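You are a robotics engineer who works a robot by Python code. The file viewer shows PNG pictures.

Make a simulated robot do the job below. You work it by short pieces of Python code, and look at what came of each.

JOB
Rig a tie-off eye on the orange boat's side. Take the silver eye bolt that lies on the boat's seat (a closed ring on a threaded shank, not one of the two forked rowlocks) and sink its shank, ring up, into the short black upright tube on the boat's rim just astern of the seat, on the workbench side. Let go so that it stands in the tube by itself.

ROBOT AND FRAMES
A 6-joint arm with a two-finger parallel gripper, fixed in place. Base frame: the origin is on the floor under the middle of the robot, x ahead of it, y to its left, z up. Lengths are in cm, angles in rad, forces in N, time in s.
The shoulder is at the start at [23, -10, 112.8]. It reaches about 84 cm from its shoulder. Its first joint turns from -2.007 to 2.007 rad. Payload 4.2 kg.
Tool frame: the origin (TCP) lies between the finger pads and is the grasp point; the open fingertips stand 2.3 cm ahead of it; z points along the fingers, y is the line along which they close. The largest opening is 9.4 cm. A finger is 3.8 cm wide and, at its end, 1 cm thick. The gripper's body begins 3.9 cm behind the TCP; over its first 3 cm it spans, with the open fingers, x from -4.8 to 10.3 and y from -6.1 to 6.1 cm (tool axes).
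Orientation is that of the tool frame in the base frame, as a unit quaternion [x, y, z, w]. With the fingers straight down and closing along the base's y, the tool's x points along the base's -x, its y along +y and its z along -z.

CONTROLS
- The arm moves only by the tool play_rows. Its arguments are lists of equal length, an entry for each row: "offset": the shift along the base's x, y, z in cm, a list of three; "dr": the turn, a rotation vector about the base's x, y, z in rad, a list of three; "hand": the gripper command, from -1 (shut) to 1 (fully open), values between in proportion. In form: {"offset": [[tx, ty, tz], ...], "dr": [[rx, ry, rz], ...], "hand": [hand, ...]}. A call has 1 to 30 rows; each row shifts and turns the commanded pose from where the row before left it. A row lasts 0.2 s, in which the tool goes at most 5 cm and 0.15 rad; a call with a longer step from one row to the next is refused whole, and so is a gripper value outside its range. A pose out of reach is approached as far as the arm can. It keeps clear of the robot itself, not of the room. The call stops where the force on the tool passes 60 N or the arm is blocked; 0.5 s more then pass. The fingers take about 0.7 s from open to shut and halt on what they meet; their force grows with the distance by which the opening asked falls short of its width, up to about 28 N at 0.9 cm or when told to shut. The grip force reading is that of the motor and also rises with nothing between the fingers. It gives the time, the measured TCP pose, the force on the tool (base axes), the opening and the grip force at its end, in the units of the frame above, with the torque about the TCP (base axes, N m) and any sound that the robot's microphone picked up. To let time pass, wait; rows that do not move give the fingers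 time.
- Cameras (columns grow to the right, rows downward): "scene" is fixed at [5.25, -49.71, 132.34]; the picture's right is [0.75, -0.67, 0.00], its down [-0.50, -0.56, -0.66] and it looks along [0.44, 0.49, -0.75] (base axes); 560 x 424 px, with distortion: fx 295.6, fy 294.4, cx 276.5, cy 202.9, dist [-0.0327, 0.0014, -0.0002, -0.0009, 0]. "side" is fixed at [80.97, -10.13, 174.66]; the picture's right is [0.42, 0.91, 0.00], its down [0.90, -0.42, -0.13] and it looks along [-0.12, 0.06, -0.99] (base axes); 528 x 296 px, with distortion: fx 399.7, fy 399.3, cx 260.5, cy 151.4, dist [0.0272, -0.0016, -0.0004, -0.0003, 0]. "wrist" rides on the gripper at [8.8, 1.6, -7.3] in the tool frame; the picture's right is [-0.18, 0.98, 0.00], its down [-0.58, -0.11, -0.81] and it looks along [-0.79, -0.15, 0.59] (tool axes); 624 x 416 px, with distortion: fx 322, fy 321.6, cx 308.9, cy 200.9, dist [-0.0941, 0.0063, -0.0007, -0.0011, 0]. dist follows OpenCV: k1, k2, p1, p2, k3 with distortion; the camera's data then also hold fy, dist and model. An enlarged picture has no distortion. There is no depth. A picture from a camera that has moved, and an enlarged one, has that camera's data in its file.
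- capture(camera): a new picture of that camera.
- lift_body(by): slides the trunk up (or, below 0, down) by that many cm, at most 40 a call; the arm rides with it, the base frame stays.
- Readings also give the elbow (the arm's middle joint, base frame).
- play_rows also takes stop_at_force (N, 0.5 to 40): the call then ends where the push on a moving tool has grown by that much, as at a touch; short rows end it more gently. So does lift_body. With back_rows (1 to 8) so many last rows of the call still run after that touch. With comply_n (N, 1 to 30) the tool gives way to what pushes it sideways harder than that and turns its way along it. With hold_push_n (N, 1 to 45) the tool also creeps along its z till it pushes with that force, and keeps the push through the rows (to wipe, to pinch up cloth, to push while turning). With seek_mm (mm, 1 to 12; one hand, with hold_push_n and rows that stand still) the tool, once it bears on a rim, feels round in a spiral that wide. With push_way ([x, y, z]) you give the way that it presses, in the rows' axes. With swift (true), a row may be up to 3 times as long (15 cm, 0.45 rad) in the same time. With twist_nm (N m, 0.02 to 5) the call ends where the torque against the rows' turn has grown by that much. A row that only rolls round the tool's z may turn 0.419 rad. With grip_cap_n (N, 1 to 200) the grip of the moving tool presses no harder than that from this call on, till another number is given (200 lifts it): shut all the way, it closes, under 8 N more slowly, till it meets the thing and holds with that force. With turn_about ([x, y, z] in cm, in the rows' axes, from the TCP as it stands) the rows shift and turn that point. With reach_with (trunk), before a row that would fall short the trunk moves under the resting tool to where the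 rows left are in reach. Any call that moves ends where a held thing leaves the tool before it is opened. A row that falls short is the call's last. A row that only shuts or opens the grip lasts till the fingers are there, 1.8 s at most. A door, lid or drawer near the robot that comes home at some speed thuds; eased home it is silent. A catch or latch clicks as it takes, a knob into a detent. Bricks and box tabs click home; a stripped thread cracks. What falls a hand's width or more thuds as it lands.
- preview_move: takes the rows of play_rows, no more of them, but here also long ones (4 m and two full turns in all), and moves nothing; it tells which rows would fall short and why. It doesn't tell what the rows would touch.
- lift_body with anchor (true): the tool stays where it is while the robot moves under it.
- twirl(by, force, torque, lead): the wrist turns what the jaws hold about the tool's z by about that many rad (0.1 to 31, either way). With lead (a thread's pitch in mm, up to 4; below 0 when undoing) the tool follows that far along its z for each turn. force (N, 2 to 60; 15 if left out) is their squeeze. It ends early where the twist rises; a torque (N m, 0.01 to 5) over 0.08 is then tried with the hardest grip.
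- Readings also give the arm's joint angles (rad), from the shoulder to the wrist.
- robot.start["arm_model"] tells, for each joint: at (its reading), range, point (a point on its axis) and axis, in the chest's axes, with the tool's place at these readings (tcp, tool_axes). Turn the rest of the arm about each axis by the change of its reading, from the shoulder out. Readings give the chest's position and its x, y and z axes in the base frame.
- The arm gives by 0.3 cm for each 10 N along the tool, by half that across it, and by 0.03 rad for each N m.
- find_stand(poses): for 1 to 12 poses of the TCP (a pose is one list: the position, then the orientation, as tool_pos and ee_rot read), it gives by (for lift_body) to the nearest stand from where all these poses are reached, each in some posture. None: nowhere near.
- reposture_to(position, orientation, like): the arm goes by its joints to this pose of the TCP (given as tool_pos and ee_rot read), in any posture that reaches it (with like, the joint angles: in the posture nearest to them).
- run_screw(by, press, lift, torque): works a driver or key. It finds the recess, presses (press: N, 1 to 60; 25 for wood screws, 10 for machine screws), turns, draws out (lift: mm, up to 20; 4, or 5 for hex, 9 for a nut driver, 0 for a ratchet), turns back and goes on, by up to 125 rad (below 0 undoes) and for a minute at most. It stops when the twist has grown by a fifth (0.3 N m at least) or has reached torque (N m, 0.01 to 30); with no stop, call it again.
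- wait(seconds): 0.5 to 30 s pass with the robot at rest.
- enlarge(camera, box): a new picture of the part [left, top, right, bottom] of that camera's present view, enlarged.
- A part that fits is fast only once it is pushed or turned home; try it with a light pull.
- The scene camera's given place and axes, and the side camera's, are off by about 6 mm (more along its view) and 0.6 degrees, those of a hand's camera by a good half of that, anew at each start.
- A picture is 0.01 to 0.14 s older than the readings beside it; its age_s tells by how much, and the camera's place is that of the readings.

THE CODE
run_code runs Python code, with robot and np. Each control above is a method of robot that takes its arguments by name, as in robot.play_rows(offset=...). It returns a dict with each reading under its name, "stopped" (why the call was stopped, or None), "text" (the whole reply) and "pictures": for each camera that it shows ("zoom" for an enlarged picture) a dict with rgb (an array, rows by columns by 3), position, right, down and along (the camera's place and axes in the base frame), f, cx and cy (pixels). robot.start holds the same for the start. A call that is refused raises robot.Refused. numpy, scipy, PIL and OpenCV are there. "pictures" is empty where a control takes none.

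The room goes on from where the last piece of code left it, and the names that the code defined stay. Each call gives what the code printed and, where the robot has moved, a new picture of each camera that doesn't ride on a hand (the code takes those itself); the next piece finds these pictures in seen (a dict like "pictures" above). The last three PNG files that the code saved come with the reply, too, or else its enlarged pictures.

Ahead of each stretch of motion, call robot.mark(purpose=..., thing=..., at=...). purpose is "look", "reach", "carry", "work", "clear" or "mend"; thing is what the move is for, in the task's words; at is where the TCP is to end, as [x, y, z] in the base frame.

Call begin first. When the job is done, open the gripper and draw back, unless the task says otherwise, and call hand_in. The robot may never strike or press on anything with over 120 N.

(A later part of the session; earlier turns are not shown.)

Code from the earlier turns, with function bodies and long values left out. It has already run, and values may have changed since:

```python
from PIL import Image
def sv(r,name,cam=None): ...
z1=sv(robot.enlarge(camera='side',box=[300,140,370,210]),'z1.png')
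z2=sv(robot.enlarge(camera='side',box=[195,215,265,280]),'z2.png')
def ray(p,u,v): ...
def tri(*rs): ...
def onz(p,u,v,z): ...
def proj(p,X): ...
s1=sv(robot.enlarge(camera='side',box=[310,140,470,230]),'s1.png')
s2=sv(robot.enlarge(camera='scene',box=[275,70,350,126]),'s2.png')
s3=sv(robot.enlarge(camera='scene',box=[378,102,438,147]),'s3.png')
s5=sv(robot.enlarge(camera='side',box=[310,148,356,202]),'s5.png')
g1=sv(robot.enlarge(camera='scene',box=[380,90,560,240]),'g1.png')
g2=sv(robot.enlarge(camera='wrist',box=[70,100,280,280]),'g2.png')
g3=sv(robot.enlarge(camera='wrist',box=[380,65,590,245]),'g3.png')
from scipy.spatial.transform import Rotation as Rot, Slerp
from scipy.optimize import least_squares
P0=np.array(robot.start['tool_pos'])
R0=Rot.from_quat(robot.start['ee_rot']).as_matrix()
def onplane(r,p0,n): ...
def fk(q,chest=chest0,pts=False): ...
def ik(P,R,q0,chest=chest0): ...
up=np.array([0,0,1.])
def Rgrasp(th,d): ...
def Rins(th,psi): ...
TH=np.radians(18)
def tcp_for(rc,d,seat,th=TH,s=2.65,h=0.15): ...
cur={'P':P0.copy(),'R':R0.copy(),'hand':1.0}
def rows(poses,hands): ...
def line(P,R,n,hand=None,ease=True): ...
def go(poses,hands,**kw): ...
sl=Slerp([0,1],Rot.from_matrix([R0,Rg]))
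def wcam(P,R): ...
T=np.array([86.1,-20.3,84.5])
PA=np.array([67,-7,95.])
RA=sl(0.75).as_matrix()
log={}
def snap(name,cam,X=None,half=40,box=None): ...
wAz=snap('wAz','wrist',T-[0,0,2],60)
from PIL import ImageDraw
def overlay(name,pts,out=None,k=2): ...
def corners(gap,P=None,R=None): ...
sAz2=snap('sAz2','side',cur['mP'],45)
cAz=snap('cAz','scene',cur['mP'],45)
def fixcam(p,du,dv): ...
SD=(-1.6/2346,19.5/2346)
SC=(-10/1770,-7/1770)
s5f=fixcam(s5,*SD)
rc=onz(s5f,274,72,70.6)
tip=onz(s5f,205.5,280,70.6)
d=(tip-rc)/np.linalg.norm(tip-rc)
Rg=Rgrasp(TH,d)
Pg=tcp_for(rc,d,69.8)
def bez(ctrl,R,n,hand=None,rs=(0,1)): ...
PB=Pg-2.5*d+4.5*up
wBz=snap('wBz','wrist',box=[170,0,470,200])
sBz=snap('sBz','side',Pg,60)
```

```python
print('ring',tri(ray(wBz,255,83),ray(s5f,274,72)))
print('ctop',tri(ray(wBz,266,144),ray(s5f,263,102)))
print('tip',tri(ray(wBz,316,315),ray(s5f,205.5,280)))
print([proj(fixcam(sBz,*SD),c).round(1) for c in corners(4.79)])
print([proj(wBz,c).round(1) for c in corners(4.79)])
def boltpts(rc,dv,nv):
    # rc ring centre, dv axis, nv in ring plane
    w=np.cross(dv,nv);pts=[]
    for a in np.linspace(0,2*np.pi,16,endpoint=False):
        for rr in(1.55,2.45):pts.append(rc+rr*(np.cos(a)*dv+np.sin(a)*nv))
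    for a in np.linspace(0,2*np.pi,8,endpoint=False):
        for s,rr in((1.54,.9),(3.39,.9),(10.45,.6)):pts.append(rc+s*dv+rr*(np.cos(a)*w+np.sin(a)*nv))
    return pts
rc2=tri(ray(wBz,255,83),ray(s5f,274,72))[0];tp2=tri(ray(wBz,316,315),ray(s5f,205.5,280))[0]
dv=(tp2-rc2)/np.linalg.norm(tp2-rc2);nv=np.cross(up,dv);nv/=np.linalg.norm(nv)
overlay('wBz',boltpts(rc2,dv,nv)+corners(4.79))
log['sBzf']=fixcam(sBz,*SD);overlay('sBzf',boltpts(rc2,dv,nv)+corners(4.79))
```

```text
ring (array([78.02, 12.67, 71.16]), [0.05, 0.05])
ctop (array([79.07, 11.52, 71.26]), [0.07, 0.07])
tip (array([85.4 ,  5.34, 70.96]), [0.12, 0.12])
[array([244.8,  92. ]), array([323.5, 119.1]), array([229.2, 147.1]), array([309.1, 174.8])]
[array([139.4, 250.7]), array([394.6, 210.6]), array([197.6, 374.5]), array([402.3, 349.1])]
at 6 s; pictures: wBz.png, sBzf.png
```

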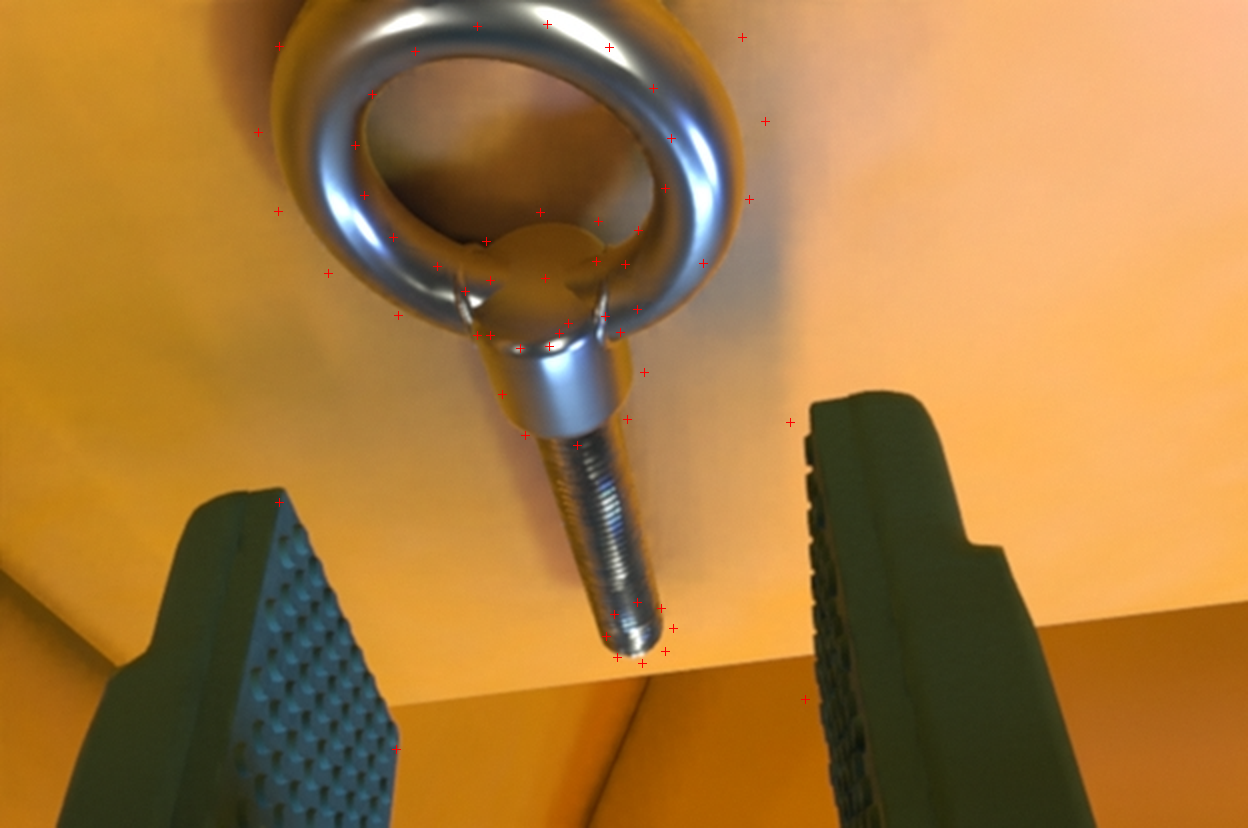

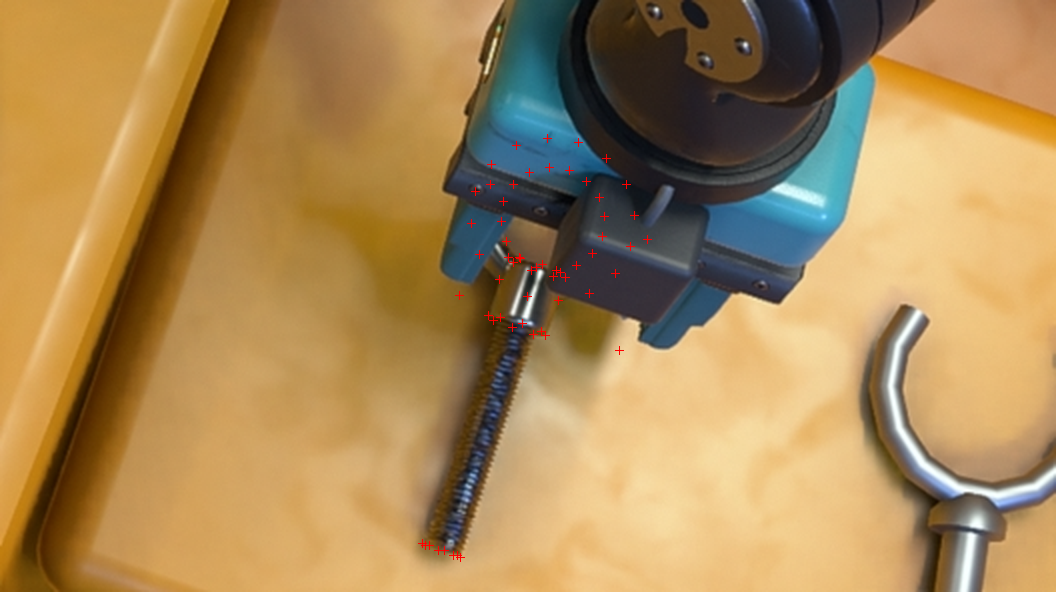

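```python
for nm,p,c in(('z1',z1,'side'),('z2',z2,'side'),('s1',s1,'side'),('s5',s5,'side'),('s2',s2,'scene'),('s3',s3,'scene'),('g1',g1,'scene'),('g2',g2,'wrist'),('g3',g3,'wrist')):
    p=dict(p);p['tP']=P0;p['tR']=R0;p['cam']=c;log[nm]=p
# (picture, point, u, v, sigma_px)
obs=[('z2','T',251.5,150.5,1),('s3','T',315,139,1.5),('wAz','T',287,283.5,2),
('s1','r1t',233.5,245,1.5),('s2','r1t',426,208,2),('wB','r1t',553,124,3),
('s1','r1a',220,104,1.5),('s2','r1a',235,260,2),('s1','r1b',282,118,1.5),('s2','r1b',222,210,2),
('s1','r2t',393.5,221,1.5),('s2','r2t',308,107,2),('s1','r2a',394,82,1.5),('s2','r2a',123,142,2),('s1','r2b',454,103,1.5),('s2','r2b',125,99,2),
('wBz','rc',255,83,4),('s5','rc',274,72,1.5),('wBz','ct',266,144,2),('s5','ct',263,102,2),('wBz','tip',316,315,2),('s5','tip',205.5,280,2),
('g2',(1,-1,9.41),331,60,2),('g2',(-1,-1,9.41),419,192,2),('g3',(1,1,9.41),183,61,2),('g3',(-1,1,9.41),160,218,4),
('sAz2',(-1,-1,7.2),150,229.5,2),('sAz2',(-1,1,7.2),358.5,258,2),('cAz',(1,1,7.2),212,231,2),
('wBz',(1,-1,4.79),142,243.5,2),('wBz',(1,1,4.79),405,201,2),('wBz',(-1,-1,4.79),199.5,367,2),
('sBz',(-1,-1,4.79),235.5,142,1.5),('sBz',(-1,1,4.79),319,171,1.5)]
pts0={'T':[85.5,-20.4,84.5],'r1t':[95,17,71.5],'r1a':[85,21,70.4],'r1b':[88,25,70.5],'r2t':[99,29,71.5],'r2a':[89,34,70.4],'r2b':[93,38,70.5],'rc':rc2,'ct':[79,11.5,71],'tip':tp2}
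def corr(p,cal):
    e=cal[p['cam']];B=np.c_[p['right'],p['down'],p['along']]
    U,_,Vt=np.linalg.svd(B);B=U@Vt
    q=dict(p);q['position']=p['position']+B@e[:3];B2=B@Rot.from_rotvec(e[3:]).as_matrix()
    q['right'],q['down'],q['along']=B2.T;return q
def BA(verbose=True):
    names=list(pts0)
    def unpack(x):
        return {'side':x[:6],'scene':x[6:12],'wrist':x[12:18]},x[18:21],{n:x[21+3*i:24+3*i] for i,n in enumerate(names)}
    def f(x):
        cal,fc,pts=unpack(x);res=[]
        for nm,pt,u,v,s in obs:
            p=log[nm]
            if isinstance(pt,tuple):X=p['tP']+p['tR']@np.array([pt[0]*fc[0],pt[1]*(pt[2]/2+fc[1]),fc[2]])
            elif pt.startswith('h_'):X=p['tP']+p['tR']@pts[pt]
            else:X=pts[pt]
            res+=list((proj(corr(p,cal),X)-[u,v])/s)
        for c,k in(('side',1),('scene',1),('wrist',.55)):res+=list(cal[c]/(k*np.array([.35,.35,.6,.006,.006,.006])))
        res+=list((fc-[1.87,.06,2.3])/[.08,.08,.06])
        return np.array(res)
    x0=np.r_[np.zeros(18),[1.87,.06,2.3],np.concatenate([np.array(pts0[n],float) for n in names])]
    s=least_squares(f,x0);cal,fc,pts=unpack(s.x);sd=np.sqrt(np.diag(np.linalg.inv(s.jac.T@s.jac)))
    if verbose:
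        print('cost',s.cost,{k:v.round(3) for k,v in cal.items()},fc.round(2))
        for i,n in enumerate(names):print(n,pts[n].round(2),sd[21+3*i:24+3*i].round(2))
        for i,o in enumerate(obs):
            if np.abs(s.fun[2*i:2*i+2]).max()>1.5:print('res',o,s.fun[2*i:2*i+2].round(1))
    return cal,fc,pts
cal,fc,pts=BA()
```

```text
cost 22.732703852946656 {'side': array([ 0.197, -0.348,  0.829,  0.004, -0.003,  0.008]), 'scene': array([-0.025, -0.053, -0.014, -0.004,  0.006,  0.002]), 'wrist': array([-0.059,  0.162, -0.092, -0.   ,  0.003,  0.001])} [1.84 0.07 2.31]
T [ 85.34 -20.42  84.69] [0.09 0.08 0.12]
r1t [95.19 16.28 71.66] [0.13 0.11 0.18]
r1a [85.16 20.76 70.51] [0.13 0.14 0.24]
r1b [88.19 24.64 70.64] [0.14 0.15 0.26]
r2t [98.84 28.26 71.61] [0.15 0.17 0.28]
r2a [89.53 33.94 70.51] [0.15 0.19 0.29]
r2b [93.   37.35 70.63] [0.16 0.2  0.3 ]
rc [78.16 12.31 70.9 ] [0.07 0.07 0.14]
ct [79.21 11.17 71.06] [0.07 0.08 0.12]
tip [85.5   5.01 70.94] [0.09 0.09 0.11]
res ('g2', (1, -1, 9.41), 331, 60, 2) [ 2.2 -0.6]
res ('g3', (1, 1, 9.41), 183, 61, 2) [ 2.6 -0.4]
res ('wBz', (1, -1, 4.79), 142, 243.5, 2) [-1.8  0.3]
res ('wBz', (1, 1, 4.79), 405, 201, 2) [-3.1  0.9]
res ('wBz', (-1, -1, 4.79), 199.5, 367, 2) [-1.7  0.5]
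at 6 s; pictures: none, as the robot has not moved
```

```python
rc=np.array([78.13,12.33,71.]);d=np.array([85.5-78.13,5.01-12.33,0]);d/=np.linalg.norm(d)
Rg=Rgrasp(TH,d);Pg=tcp_for(rc,d,70.15,s=2.62,h=0.05);print(Pg)
robot.mark(purpose='reach',thing='silver eye bolt',at=Pg.round(1).tolist())
ps,hs=bez([Pg+2.2*up,Pg+0.5*up],Rg,10,hand=-0.15)
for h in(0.36,0.24,0.12,0.0):ps.append((Pg+h*up,Rg));hs.append(-0.15)
r=go(ps,hs,stop_at_force=3)
wC=snap('wC','wrist');wCz=snap('wCz','wrist',box=[200,40,440,260]);sCz=snap('sCz','side',Pg,45)
```

```text
[80.76672741  9.71116083 72.97456228]
t: 9.4
tool_pos: [80.68, 9.74, 72.82]
ee_rot: [0.376, 0.913, -0.06, 0.143]
force: [0.4, 0.6, 0.2]
torque: [0.04, -0.02, 0.01]
finger_gap: 3.9
grasp_force: 0.0
joint angles: [-0.459, 1.569, 0.0, 0.81, 0.367, 0.627, 1.002]
elbow: [54.4, 5.4, 109.48]
joints allow a turn about the tool's z of: [1.92, -4.014]
trunk travel left (down, up): [-72.3, 26.7]
chest position: [22.99, -0.04, 112.65]
chest axes: [[1.0, 0.0, -0.0001], [0.0, 1.0, 0.0], [0.0001, 0.0, 1.0]]
err [-0.09  0.03 -0.15] [0.0004 0.0033 0.0003]
wC.png (416, 624, 3) {'position': array([74.4 , 18.23, 76.88]), 'right': array([0.8158, 0.5757, 0.0567]), 'down': array([ 0.1405, -0.2923,  0.9459]), 'along': array([ 0.5611, -0.7637, -0.3193]), 'f': 322.0, 'cx': 308.9, 'cy': 200.9, 'fy': 321.6, 'dist': array([-0.0941,  0.0063, -0.0007, -0.0011,  0.    ]), 'model': 'radial', 'age_s': 0.042}
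wCz.png (414, 624, 3) {'position': array([74.4 , 18.23, 76.88]), 'right': array([0.8158, 0.5757, 0.0567]), 'down': array([ 0.1405, -0.2923,  0.9459]), 'along': array([ 0.5611, -0.7637, -0.3193]), 'f': 583.6, 'cx': 289.9, 'cy': 304.3, 'age_s': 0.042}
sCz.png (296, 528, 3) {'position': array([ 80.97, -10.13, 174.66]), 'right': array([0.4242, 0.9056, 0.    ]), 'down': array([ 0.8974, -0.4203, -0.1342]), 'along': array([-0.1215,  0.0569, -0.991 ]), 'f': 2350.3, 'cx': -144.2, 'cy': 32.7, 'age_s': 0.036}
at 9 s; pictures: scene, side, wC.png, wCz.png, sCz.png
```

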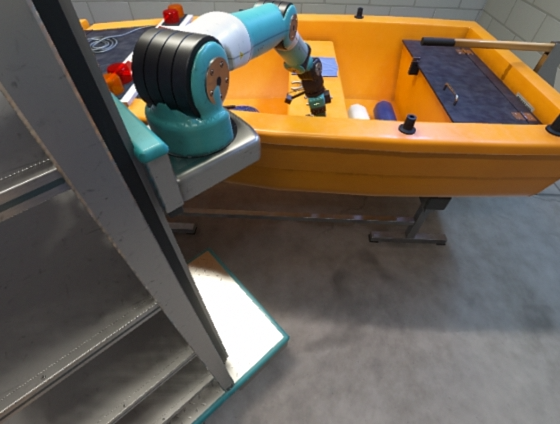

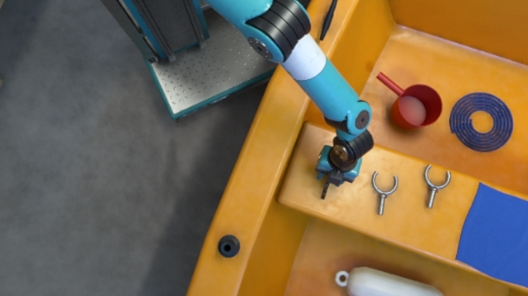

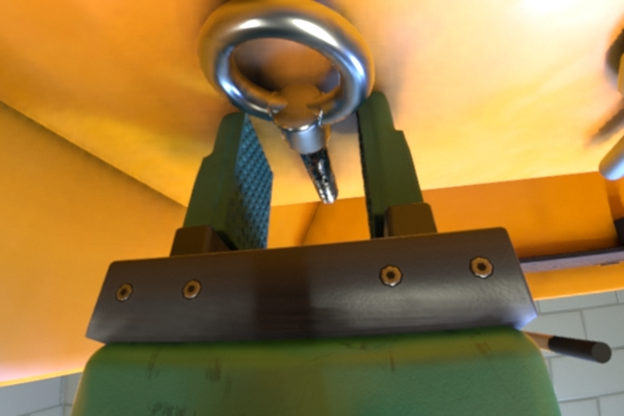

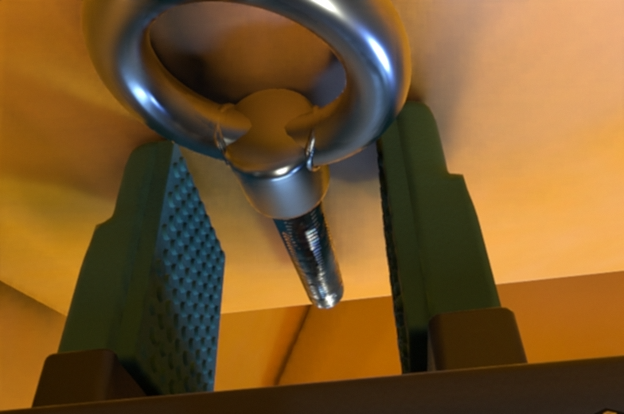

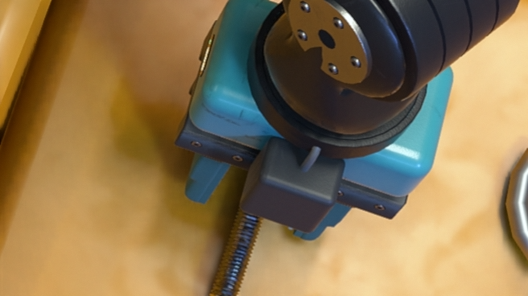

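```python
obs+=[('wCz','ct',268,133,2),('wCz','tip',323,292,2),('wCz',(-1,-1,3.9),224,254,3),('sCz',(-1,-1,3.9),206,204,2),('sCz',(-1,1,3.9),293,234,2)]
cal,fc,pts=BA()
for n in('rc','ct','tip'):print(n,(cur['mR'].T@(pts[n]-cur['mP'])).round(2))
dv=(pts['tip']-pts['ct']);L=np.linalg.norm(dv);dv/=L;print(L,cur['mR'].T@dv,(cur['mR'].T@(pts['ct']+1.85*dv-cur['mP'])).round(2))
log['wCzc']=corr(wCz,cal);overlay('wCzc',boltpts(pts['ct']-1.54*dv,dv,np.cross(up,d))+corners(3.9))
```

```text
cost 24.434495974303044 {'side': array([ 0.182, -0.38 ,  0.813,  0.003, -0.003,  0.008]), 'scene': array([-0.024, -0.047, -0.01 , -0.004,  0.006,  0.002]), 'wrist': array([-0.065,  0.168, -0.094,  0.   ,  0.003,  0.001])} [1.84 0.07 2.31]
T [ 85.35 -20.42  84.69] [0.09 0.07 0.11]
r1t [95.21 16.29 71.65] [0.12 0.1  0.18]
r1a [85.17 20.77 70.51] [0.12 0.14 0.24]
r1b [88.21 24.66 70.64] [0.13 0.15 0.26]
r2t [98.86 28.28 71.6 ] [0.15 0.17 0.28]
r2a [89.55 33.96 70.5 ] [0.14 0.18 0.29]
r2b [93.02 37.37 70.62] [0.15 0.2  0.3 ]
rc [78.17 12.32 70.9 ] [0.07 0.07 0.13]
ct [79.25 11.18 71.04] [0.06 0.08 0.1 ]
tip [85.48  4.99 70.92] [0.07 0.08 0.09]
res ('g2', (1, -1, 9.41), 331, 60, 2) [ 2.2 -0.6]
res ('g3', (1, 1, 9.41), 183, 61, 2) [ 2.5 -0.4]
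res ('wBz', (1, -1, 4.79), 142, 243.5, 2) [-1.7  0.3]
res ('wBz', (1, 1, 4.79), 405, 201, 2) [-3.1  0.8]
res ('wBz', (-1, -1, 4.79), 199.5, 367, 2) [-1.7  0.4]
rc [4.01 0.07 0.73]
ct [2.48 0.02 1.07]
tip [-5.85  0.01  3.88]
8.789808544275742 [-9.47452617e-01 -8.26842251e-04  3.19895069e-01] [0.73 0.02 1.66]
at 9 s; pictures: wCzc.png
```

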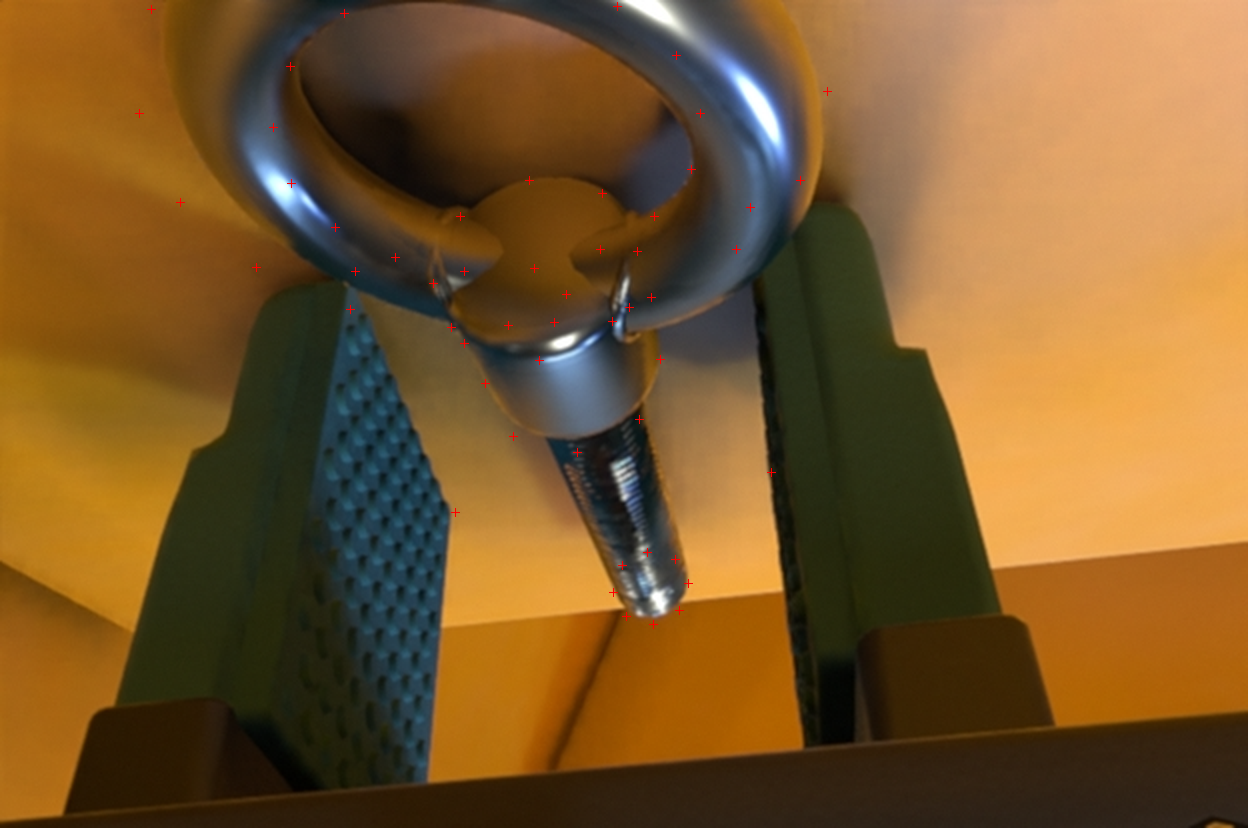

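```python
r=go([(cur['P'],cur['R'])]*4,[-0.4,-0.6,-0.8,-1.0])
wD=snap('wD','wrist');wDz=snap('wDz','wrist',box=[200,40,440,260]);sDz=snap('sDz','side',Pg+3*d,45)
```

```text
t: 10.9
tool_pos: [80.69, 9.74, 72.82]
ee_rot: [0.376, 0.913, -0.06, 0.143]
force: [0.5, 0.5, 0.7]
mean force: [0.12, 0.13, 0.25]
torque: [0.0, -0.02, 0.01]
finger_gap: 1.68
grasp_force: 25.4
joint angles: [-0.457, 1.569, 0.0, 0.808, 0.367, 0.627, 1.002]
elbow: [54.4, 5.4, 109.48]
joints allow a turn about the tool's z of: [1.92, -4.014]
trunk travel left (down, up): [-72.3, 26.7]
chest position: [22.99, -0.04, 112.66]
chest axes: [[1.0, 0.0, -0.0001], [0.0, 1.0, 0.0], [0.0001, 0.0, 1.0]]
err [-0.08  0.03 -0.15] [0.0004 0.0033 0.0003]
wD.png (416, 624, 3) {'position': array([74.41, 18.23, 76.87]), 'right': array([0.8158, 0.5756, 0.0571]), 'down': array([ 0.1402, -0.2926,  0.9459]), 'along': array([ 0.5612, -0.7637, -0.3193]), 'f': 322.0, 'cx': 308.9, 'cy': 200.9, 'fy': 321.6, 'dist': array([-0.0941,  0.0063, -0.0007, -0.0011,  0.    ]), 'model': 'radial', 'age_s': 0.037}
wDz.png (414, 624, 3) {'position': array([74.41, 18.23, 76.87]), 'right': array([0.8158, 0.5756, 0.0571]), 'down': array([ 0.1402, -0.2926,  0.9459]), 'along': array([ 0.5612, -0.7637, -0.3193]), 'f': 583.6, 'cx': 289.9, 'cy': 304.3, 'age_s': 0.037}
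sDz.png (296, 528, 3) {'position': array([ 80.97, -10.13, 174.66]), 'right': array([0.4242, 0.9056, 0.    ]), 'down': array([ 0.8974, -0.4203, -0.1342]), 'along': array([-0.1215,  0.0569, -0.991 ]), 'f': 2350.3, 'cx': -120.5, 'cy': -32.1, 'age_s': 0.032}
at 11 s; pictures: scene, side, wD.png, wDz.png, sDz.png
```

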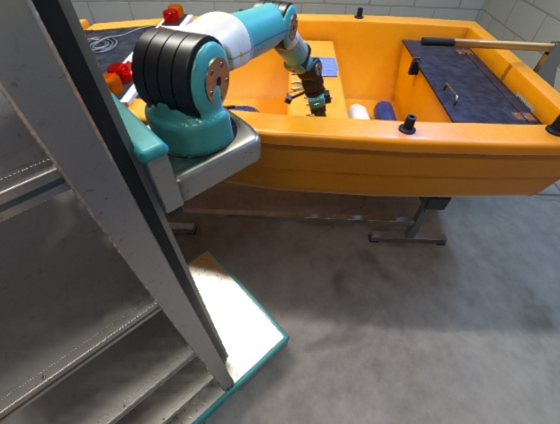

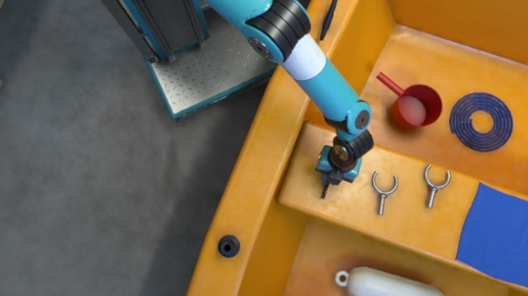

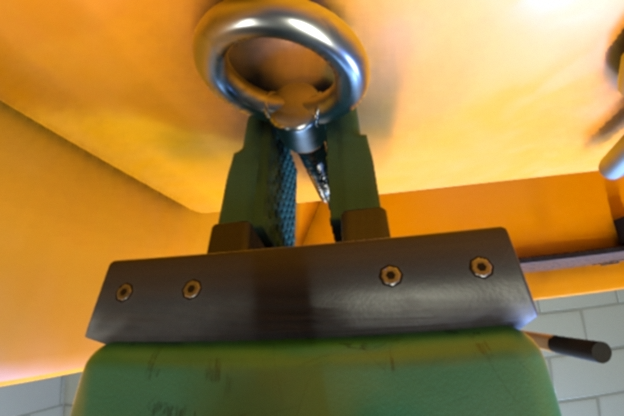

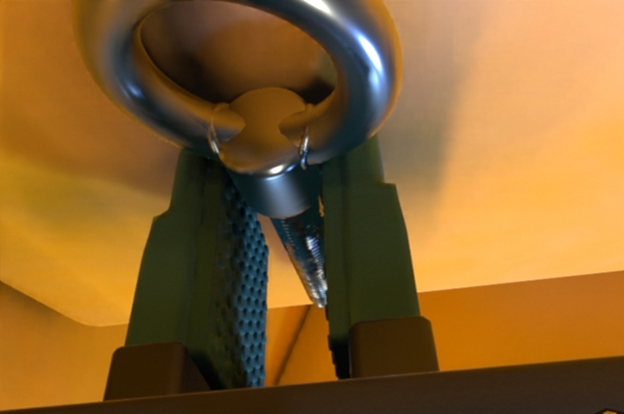

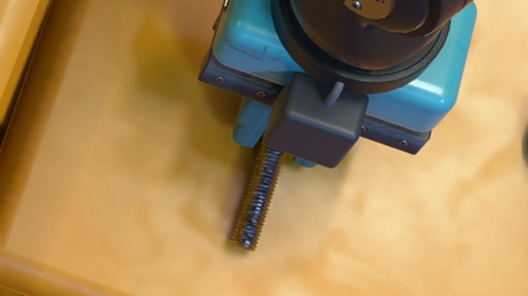

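```python
tipT=np.array([-5.85,-0.05,3.88]);T=pts['T'].copy()
THI=np.arcsin(0.32);PSI=np.radians(30)
Ri=Rins(THI,PSI);Ph=T+2.0*up-Ri@tipT;print(Ph)
N=38
ps,hs=bez([cur['P']+[0,0,20],[81,2,103],Ph+[0,0,6],Ph],Ri,N,rs=(0.15,0.9))
rw=rows(ps,hs);print(np.linalg.norm(rw['offset'],axis=1).max(),np.linalg.norm(rw['dr'],axis=1).max())
q=cur['q'].copy()
for i,(p,R) in enumerate(ps):
    q,e=ik(p,R,q);J=fk(q,pts=True)[2]
    if i%2==1:print(i,p.round(1),'tip',(p+R@tipT).round(1),q.round(2),round(e,3),'wrist',J[5].round(0),'elb',J[3].round(0))
print(robot.preview_move(**rows(ps[1::2],hs[1::2]))['text'])
```

```text
[ 83.80949137 -21.36342147  93.47158098]
1.6372471267537252 0.09855129976306594
1 [80.8  9.7 75.3] tip [85.5  4.9 73.5] [-0.46  1.49  0.    0.89  0.37  0.62  1.01] 0.0 wrist [77. 14. 92.] elb [ 55.   6. 112.]
3 [80.8  9.5 78.1] tip [85.5  4.7 76.3] [-0.46  1.41  0.    0.98  0.37  0.62  1.  ] 0.0 wrist [77. 13. 95.] elb [ 55.   5. 115.]
5 [80.8  9.1 81.2] tip [85.6  4.3 79.3] [-0.45  1.33  0.    1.05  0.37  0.62  0.99] 0.0 wrist [77. 13. 98.] elb [ 54.   5. 118.]
7 [80.8  8.4 84.3] tip [85.5  3.5 82.3] [-0.43  1.24  0.    1.13  0.34  0.62  1.02] 0.0 wrist [ 77.  12. 101.] elb [ 54.   4. 121.]
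9 [80.9  7.3 87.4] tip [85.1  2.3 84.9] [-0.37  1.13  0.    1.24  0.2   0.59  1.16] 0.0 wrist [ 77.   9. 105.] elb [ 54.   2. 124.]
11 [81.   5.8 90.3] tip [84.7  0.7 87.1] [-0.29  1.04  0.    1.33  0.06  0.54  1.3 ] 0.0 wrist [ 77.   6. 107.] elb [ 54.  -1. 127.]
13 [81.2  3.8 92.8] tip [84.3 -1.1 89. ] [-0.2   0.96  0.    1.41 -0.08  0.48  1.44] 0.0 wrist [ 77.   2. 110.] elb [ 53.  -4. 130.]
15 [81.4  1.4 94.9] tip [84.1 -3.3 90.4] [-0.11  0.91  0.    1.48 -0.22  0.41  1.56] 0.0 wrist [ 76.  -3. 111.] elb [ 53.  -7. 131.]
17 [81.7 -1.4 96.5] tip [83.9 -5.6 91.4] [-0.    0.88  0.    1.52 -0.35  0.34  1.66] 0.0 wrist [ 75.  -7. 112.] elb [ 52. -10. 132.]
19 [82.  -4.4 97.6] tip [83.8 -8.1 91.9] [ 0.1   0.87  0.    1.56 -0.48  0.26  1.76] 0.0 wrist [ 75. -12. 112.] elb [ 52. -13. 132.]
21 [82.3 -7.6 98.2] tip [ 83.8 -10.6  92.1] [ 0.2   0.88  0.    1.57 -0.6   0.18  1.84] 0.0 wrist [ 74. -16. 111.] elb [ 52. -16. 132.]
23 [ 82.6 -10.8  98.4] tip [ 84.  -13.   91.8] [ 0.29  0.92  0.    1.57 -0.71  0.09  1.92] 0.0 wrist [ 73. -20. 110.] elb [ 52. -19. 131.]
25 [ 82.9 -13.7  98.1] tip [ 84.2 -15.1  91.4] [ 0.37  0.97  0.    1.56 -0.81  0.01  2.  ] 0.0 wrist [ 72. -23. 108.] elb [ 52. -21. 130.]
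27 [ 83.2 -16.2  97.6] tip [ 84.5 -16.9  90.7] [ 0.43  1.02  0.    1.55 -0.89 -0.08  2.08] 0.0 wrist [ 71. -26. 106.] elb [ 52. -23. 128.]
29 [ 83.5 -18.3  96.8] tip [ 84.8 -18.2  89.9] [ 0.48  1.08  0.    1.53 -0.95 -0.17  2.15] 0.0 wrist [ 70. -27. 104.] elb [ 52. -25. 126.]
31 [ 83.6 -19.8  95.9] tip [ 85.1 -19.   89.1] [ 0.51  1.13  0.    1.52 -1.   -0.26  2.21] 0.0 wrist [ 69. -28. 102.] elb [ 52. -26. 124.]
33 [ 83.7 -20.8  95. ] tip [ 85.3 -19.8  88.2] [ 0.52  1.16  0.    1.49 -1.02 -0.27  2.22] 0.0 wrist [ 69. -29. 101.] elb [ 52. -27. 123.]
35 [ 83.8 -21.2  94.2] tip [ 85.3 -20.3  87.4] [ 0.53  1.19  0.    1.47 -1.02 -0.27  2.22] 0.0 wrist [ 69. -30. 100.] elb [ 52. -27. 122.]
37 [ 83.8 -21.4  93.5] tip [ 85.3 -20.4  86.7] [ 0.53  1.21  0.    1.45 -1.03 -0.27  2.21] 0.0 wrist [ 69. -30.  99.] elb [ 52. -27. 122.]
every row is in reach
at 11 s; pictures: scene, side
```

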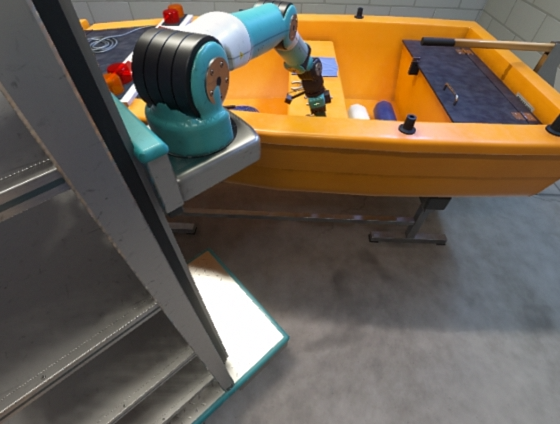

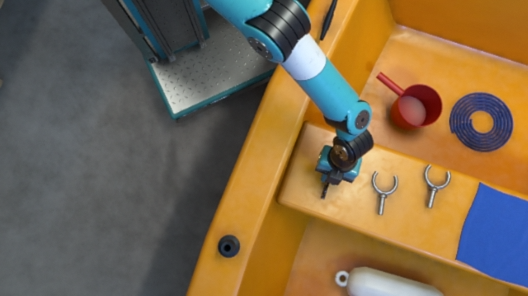

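```python
ps,hs=bez([cur['P']+[0,0,20],[81,2,103],Ph+[0,0,6],Ph],Ri,30,rs=(0.13,0.95))
rw=rows(ps,hs);print(np.linalg.norm(rw['offset'],axis=1).max(),np.linalg.norm(rw['dr'],axis=1).max())
robot.mark(purpose='carry',thing='silver eye bolt',at=(Ph-[0,0,5.9]).round(1).tolist())
r=go(ps,hs)
wE=snap('wE','wrist');wEz=snap('wEz','wrist',box=[200,40,440,260]);wEy=snap('wEy','wrist',box=[266,170,370,245]);sEz=snap('sEz','side',box=[195,215,265,280]);cEz=snap('cEz','scene',T+[0,0,4],45)
```

```text
2.073541995168904 0.1141370309796583
t: 17.2
tool_pos: [83.81, -21.45, 93.36]
ee_rot: [0.784, 0.212, 0.564, -0.148]
force: [0.0, 0.8, -0.6]
torque: [-0.02, 0.01, 0.02]
finger_gap: 1.68
grasp_force: 25.5
joint angles: [0.532, 1.211, 0.0, 1.45, -1.026, -0.272, 2.206]
elbow: [52.43, -27.4, 121.6]
joints allow a turn about the tool's z of: [0.698, -5.061]
trunk travel left (down, up): [-72.3, 26.7]
chest position: [23.0, -0.06, 112.65]
chest axes: [[1.0, 0.0, -0.0002], [0.0, 1.0, 0.0001], [0.0002, -0.0001, 1.0]]
err [ 0.   -0.09 -0.11] [-0.006  -0.0038 -0.0005]
wE.png (416, 624, 3) {'position': array([ 81.01, -24.97, 104.04]), 'right': array([ 0.4426, -0.8812, -0.1665]), 'down': array([-0.8753, -0.3841, -0.2939]), 'along': array([ 0.195 ,  0.2759, -0.9412]), 'f': 322.0, 'cx': 308.9, 'cy': 200.9, 'fy': 321.6, 'dist': array([-0.0941,  0.0063, -0.0007, -0.0011,  0.    ]), 'model': 'radial', 'age_s': 0.033}
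wEz.png (414, 624, 3) {'position': array([ 81.01, -24.97, 104.04]), 'right': array([ 0.4426, -0.8812, -0.1665]), 'down': array([-0.8753, -0.3841, -0.2939]), 'along': array([ 0.195 ,  0.2759, -0.9412]), 'f': 583.6, 'cx': 289.9, 'cy': 304.3, 'age_s': 0.033}
wEy.png (414, 624, 3) {'position': array([ 81.01, -24.97, 104.04]), 'right': array([ 0.4426, -0.8812, -0.1665]), 'down': array([-0.8753, -0.3841, -0.2939]), 'along': array([ 0.195 ,  0.2759, -0.9412]), 'f': 1764.9, 'cx': 261.4, 'cy': 170.2, 'age_s': 0.033}
sEz.png (296, 528, 3) {'position': array([ 80.97, -10.13, 174.66]), 'right': array([0.4242, 0.9056, 0.    ]), 'down': array([ 0.8974, -0.4203, -0.1342]), 'along': array([-0.1215,  0.0569, -0.991 ]), 'f': 1824.8, 'cx': 402.8, 'cy': -290.3, 'age_s': 0.027}
cEz.png (420, 560, 3) {'position': array([  5.25, -49.71, 132.34]), 'right': array([ 0.7458, -0.6662,  0.    ]), 'down': array([-0.5002, -0.56  , -0.6605]), 'along': array([ 0.44  ,  0.4926, -0.7508]), 'f': 1757.2, 'cx': -575.3, 'cy': 803.6, 'age_s': 0.042}
at 17 s; pictures: scene, side, wEy.png, sEz.png, cEz.png
```

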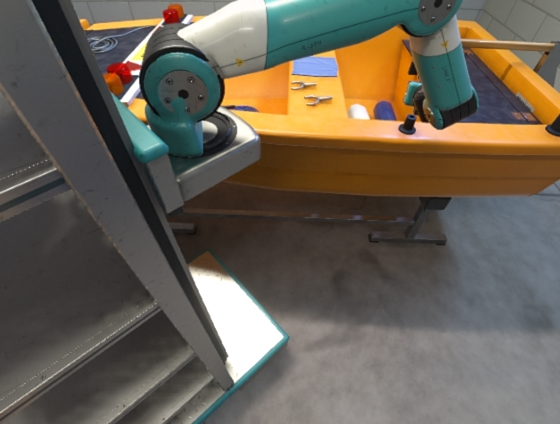

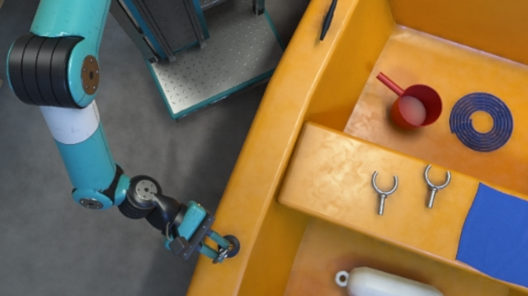

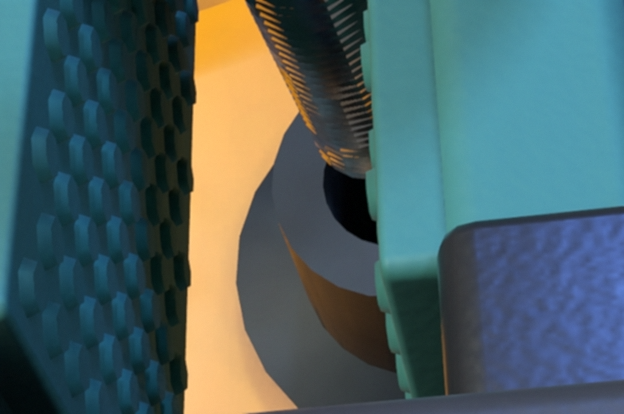

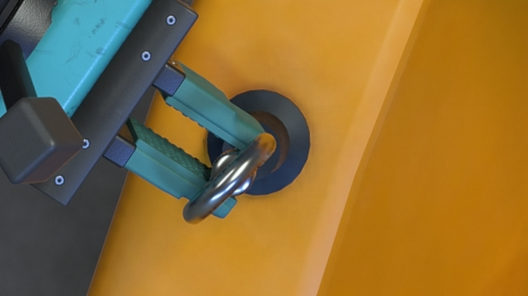

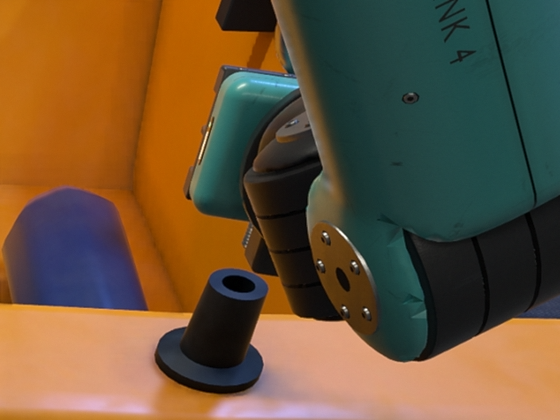

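```python
def circ(c,n,r,k=24):
    n=np.array(n,float);a=np.cross(n,[.3,.9,.1]);a/=np.linalg.norm(a);b=np.cross(n,a)
    return [c+r*(np.cos(t)*a+np.sin(t)*b) for t in np.linspace(0,2*np.pi,k,endpoint=False)]
aT=np.array([-0.9474,0,0.32])
tw=cur['mP']+cur['mR']@tipT;aw=cur['mR']@aT;print(tw,aw,T)
log['wEyc']=corr(wEy,cal);overlay('wEyc',circ(T,up,.8)+circ(T,up,1.4)+circ(tw,aw,.6))
log['cEzc']=corr(cEz,cal);overlay('cEzc',circ(T,up,1.4,12)+circ(tw,aw,.6,8))
Image.fromarray(np.vstack([wDz['rgb'],wEz['rgb']]).astype('uint8')).resize((936,1242)).save('cmp.png')
```

```text
[ 85.37337335 -20.54609844  86.57632653] [ 0.00378066 -0.00598657 -0.99995831] [ 85.34678394 -20.41813017  84.68758835]
at 17 s; pictures: wEyc.png, cEzc.png, cmp.png
```

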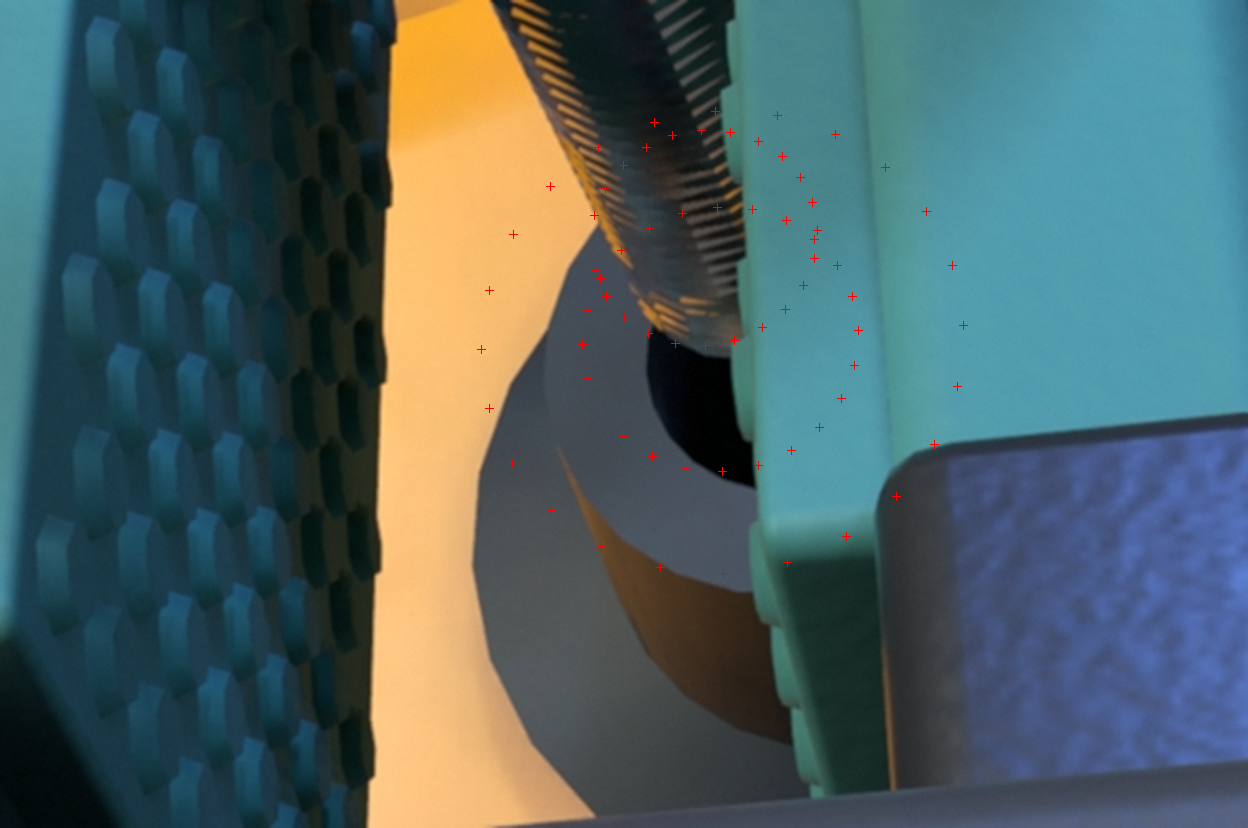

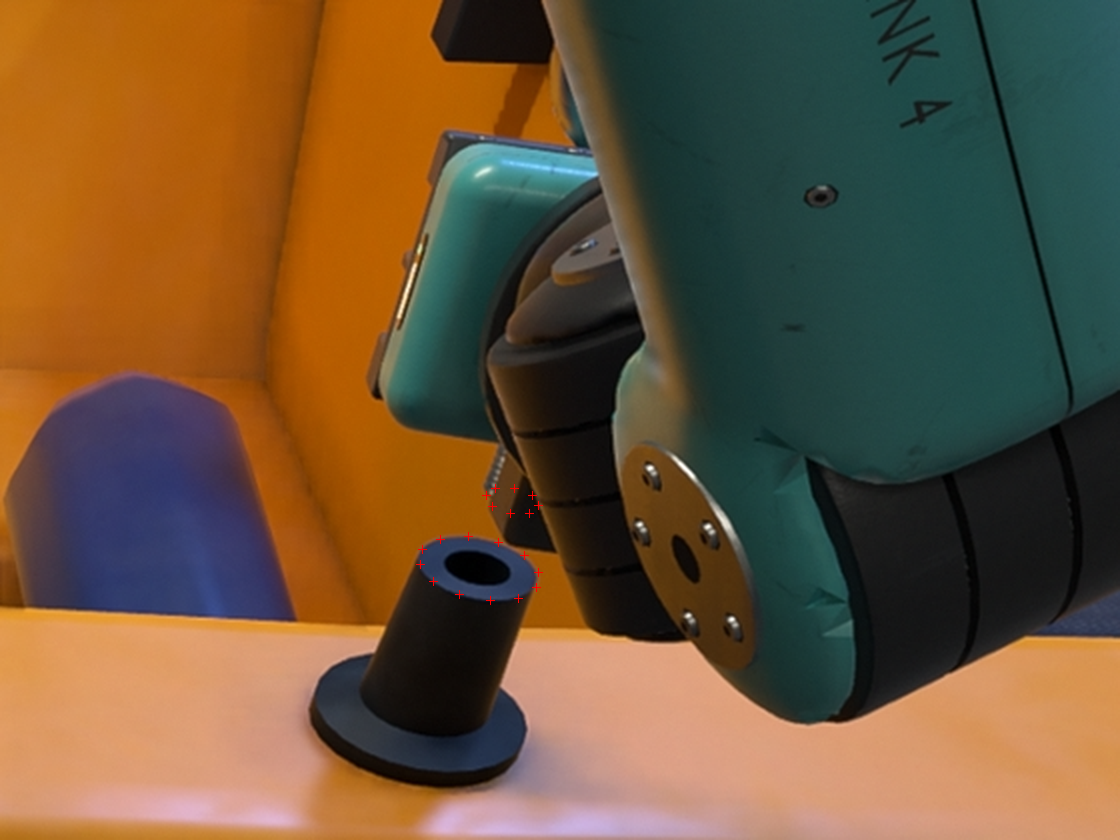

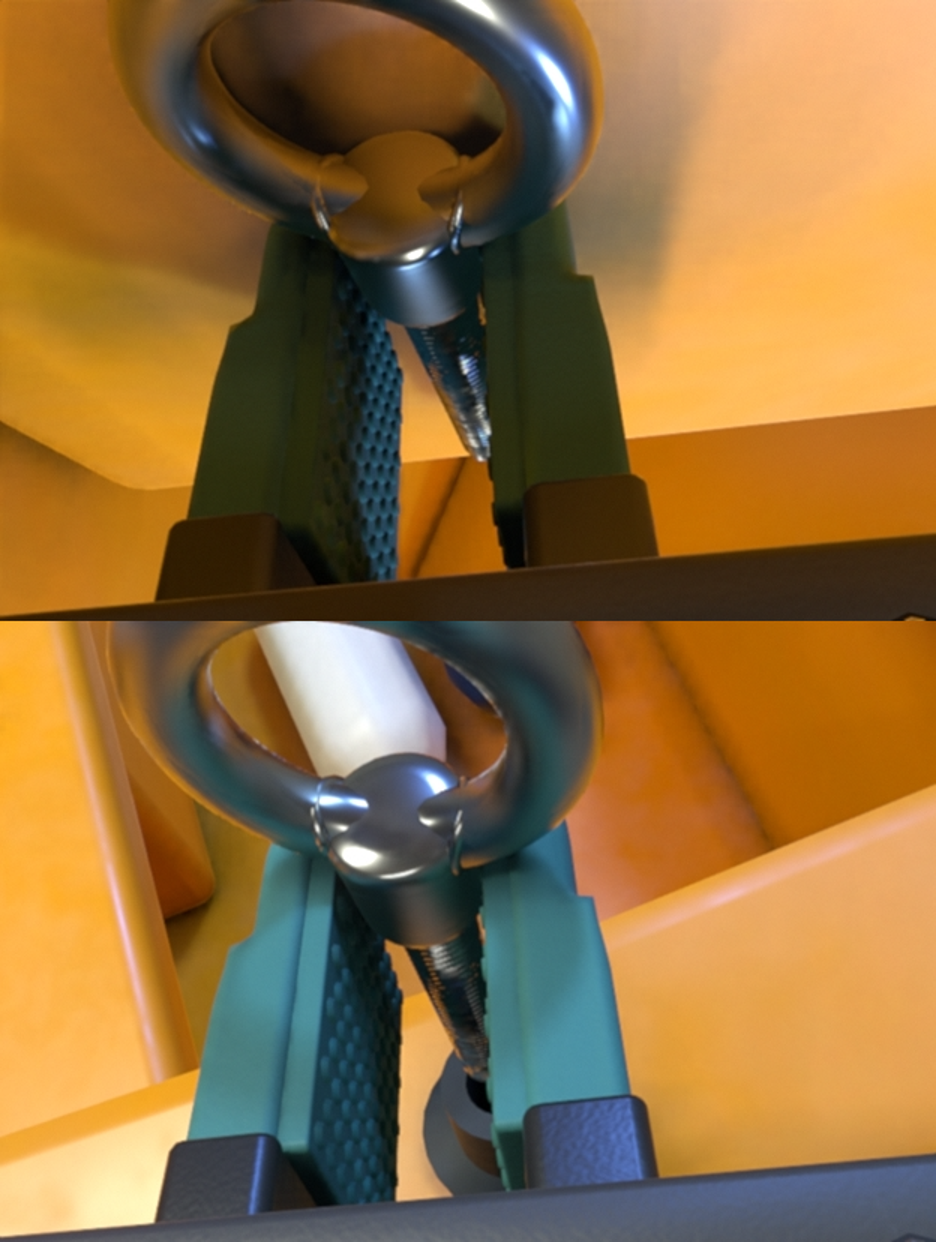

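```python
W=log['wEyc']
hole=np.array([(648,340),(647,370),(652,403),(668,437),(695,463),(725,480),(752,488)])/2-.5
outer=np.array([(596,229),(568,270),(549,325),(545,380),(557,445),(582,496),(620,540),(670,572),(725,591),(748,592)])/2-.5
for zt in(84.4,84.7,85):
    H=np.array([onz(W,*uv,zt)[:2] for uv in hole]);O=np.array([onz(W,*uv,zt)[:2] for uv in outer])
    s=least_squares(lambda x:np.r_[np.linalg.norm(H-x[:2],axis=1)-x[2],np.linalg.norm(O-x[:2],axis=1)-x[3]],[85.4,-20.6,.8,1.4]);print(zt,s.x.round(3),proj(W,[s.x[0],s.x[1],zt]))
Tuv=proj(W,[s.x[0],s.x[1],zt])
for uv in np.array([(492,2),(545,110),(596,222),(628,278)])/2-.5:
    o,dd=ray(W,*uv);n=np.cross(dd,aw);n/=np.linalg.norm(n);print('sil dist',round(float((tw-o)@n),3),n.round(2))
for uv in np.array([(650,325),(680,345),(710,356),(730,358)])/2-.5:print('tip edge',(onz(W,*uv,tw[2])-tw).round(2))
Wc=corr(wEz,cal);ctT=np.array([2.5,-0.05,1.07]);cw=cur['mP']+cur['mR']@ctT
print('collar top pred',cw,'seen',onz(Wc,260,130,cw[2]))
log['sEzc']=corr(sEz,cal);overlay('sEzc',corners(1.82)+circ(T,up,1.4,12)+[cw-1.54*aw,cw-4*aw],k=3)
print([proj(log['sEzc'],c).round(1) for c in corners(1.82)])
```

```text
84.4 [ 85.419 -20.731   0.777   1.391] [388.82607365 180.43002857]
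84.7 [ 85.349 -20.796   0.765   1.37 ] [388.82607368 180.43002861]
85 [ 85.279 -20.862   0.754   1.349] [388.82607268 180.43002896]
sil dist -0.485 [-0.76  0.65 -0.01]
sil dist -0.475 [-0.76  0.65 -0.01]
sil dist -0.48 [-0.76  0.65 -0.01]
sil dist -0.452 [-0.76  0.65 -0.01]
tip edge [-0.55  0.05  0.  ]
tip edge [-0.59 -0.14  0.  ]
tip edge [-0.58 -0.32  0.  ]
tip edge [-0.55 -0.42  0.  ]
collar top pred [ 85.34855942 -20.48845618  95.3862449 ] seen [ 85.29952561 -20.54846876  95.3862449 ]
[array([260.2, 170.5]), array([235.5, 206.7]), array([244.5, 146.6]), array([220.9, 181.2])]
at 17 s; pictures: sEzc.png
```

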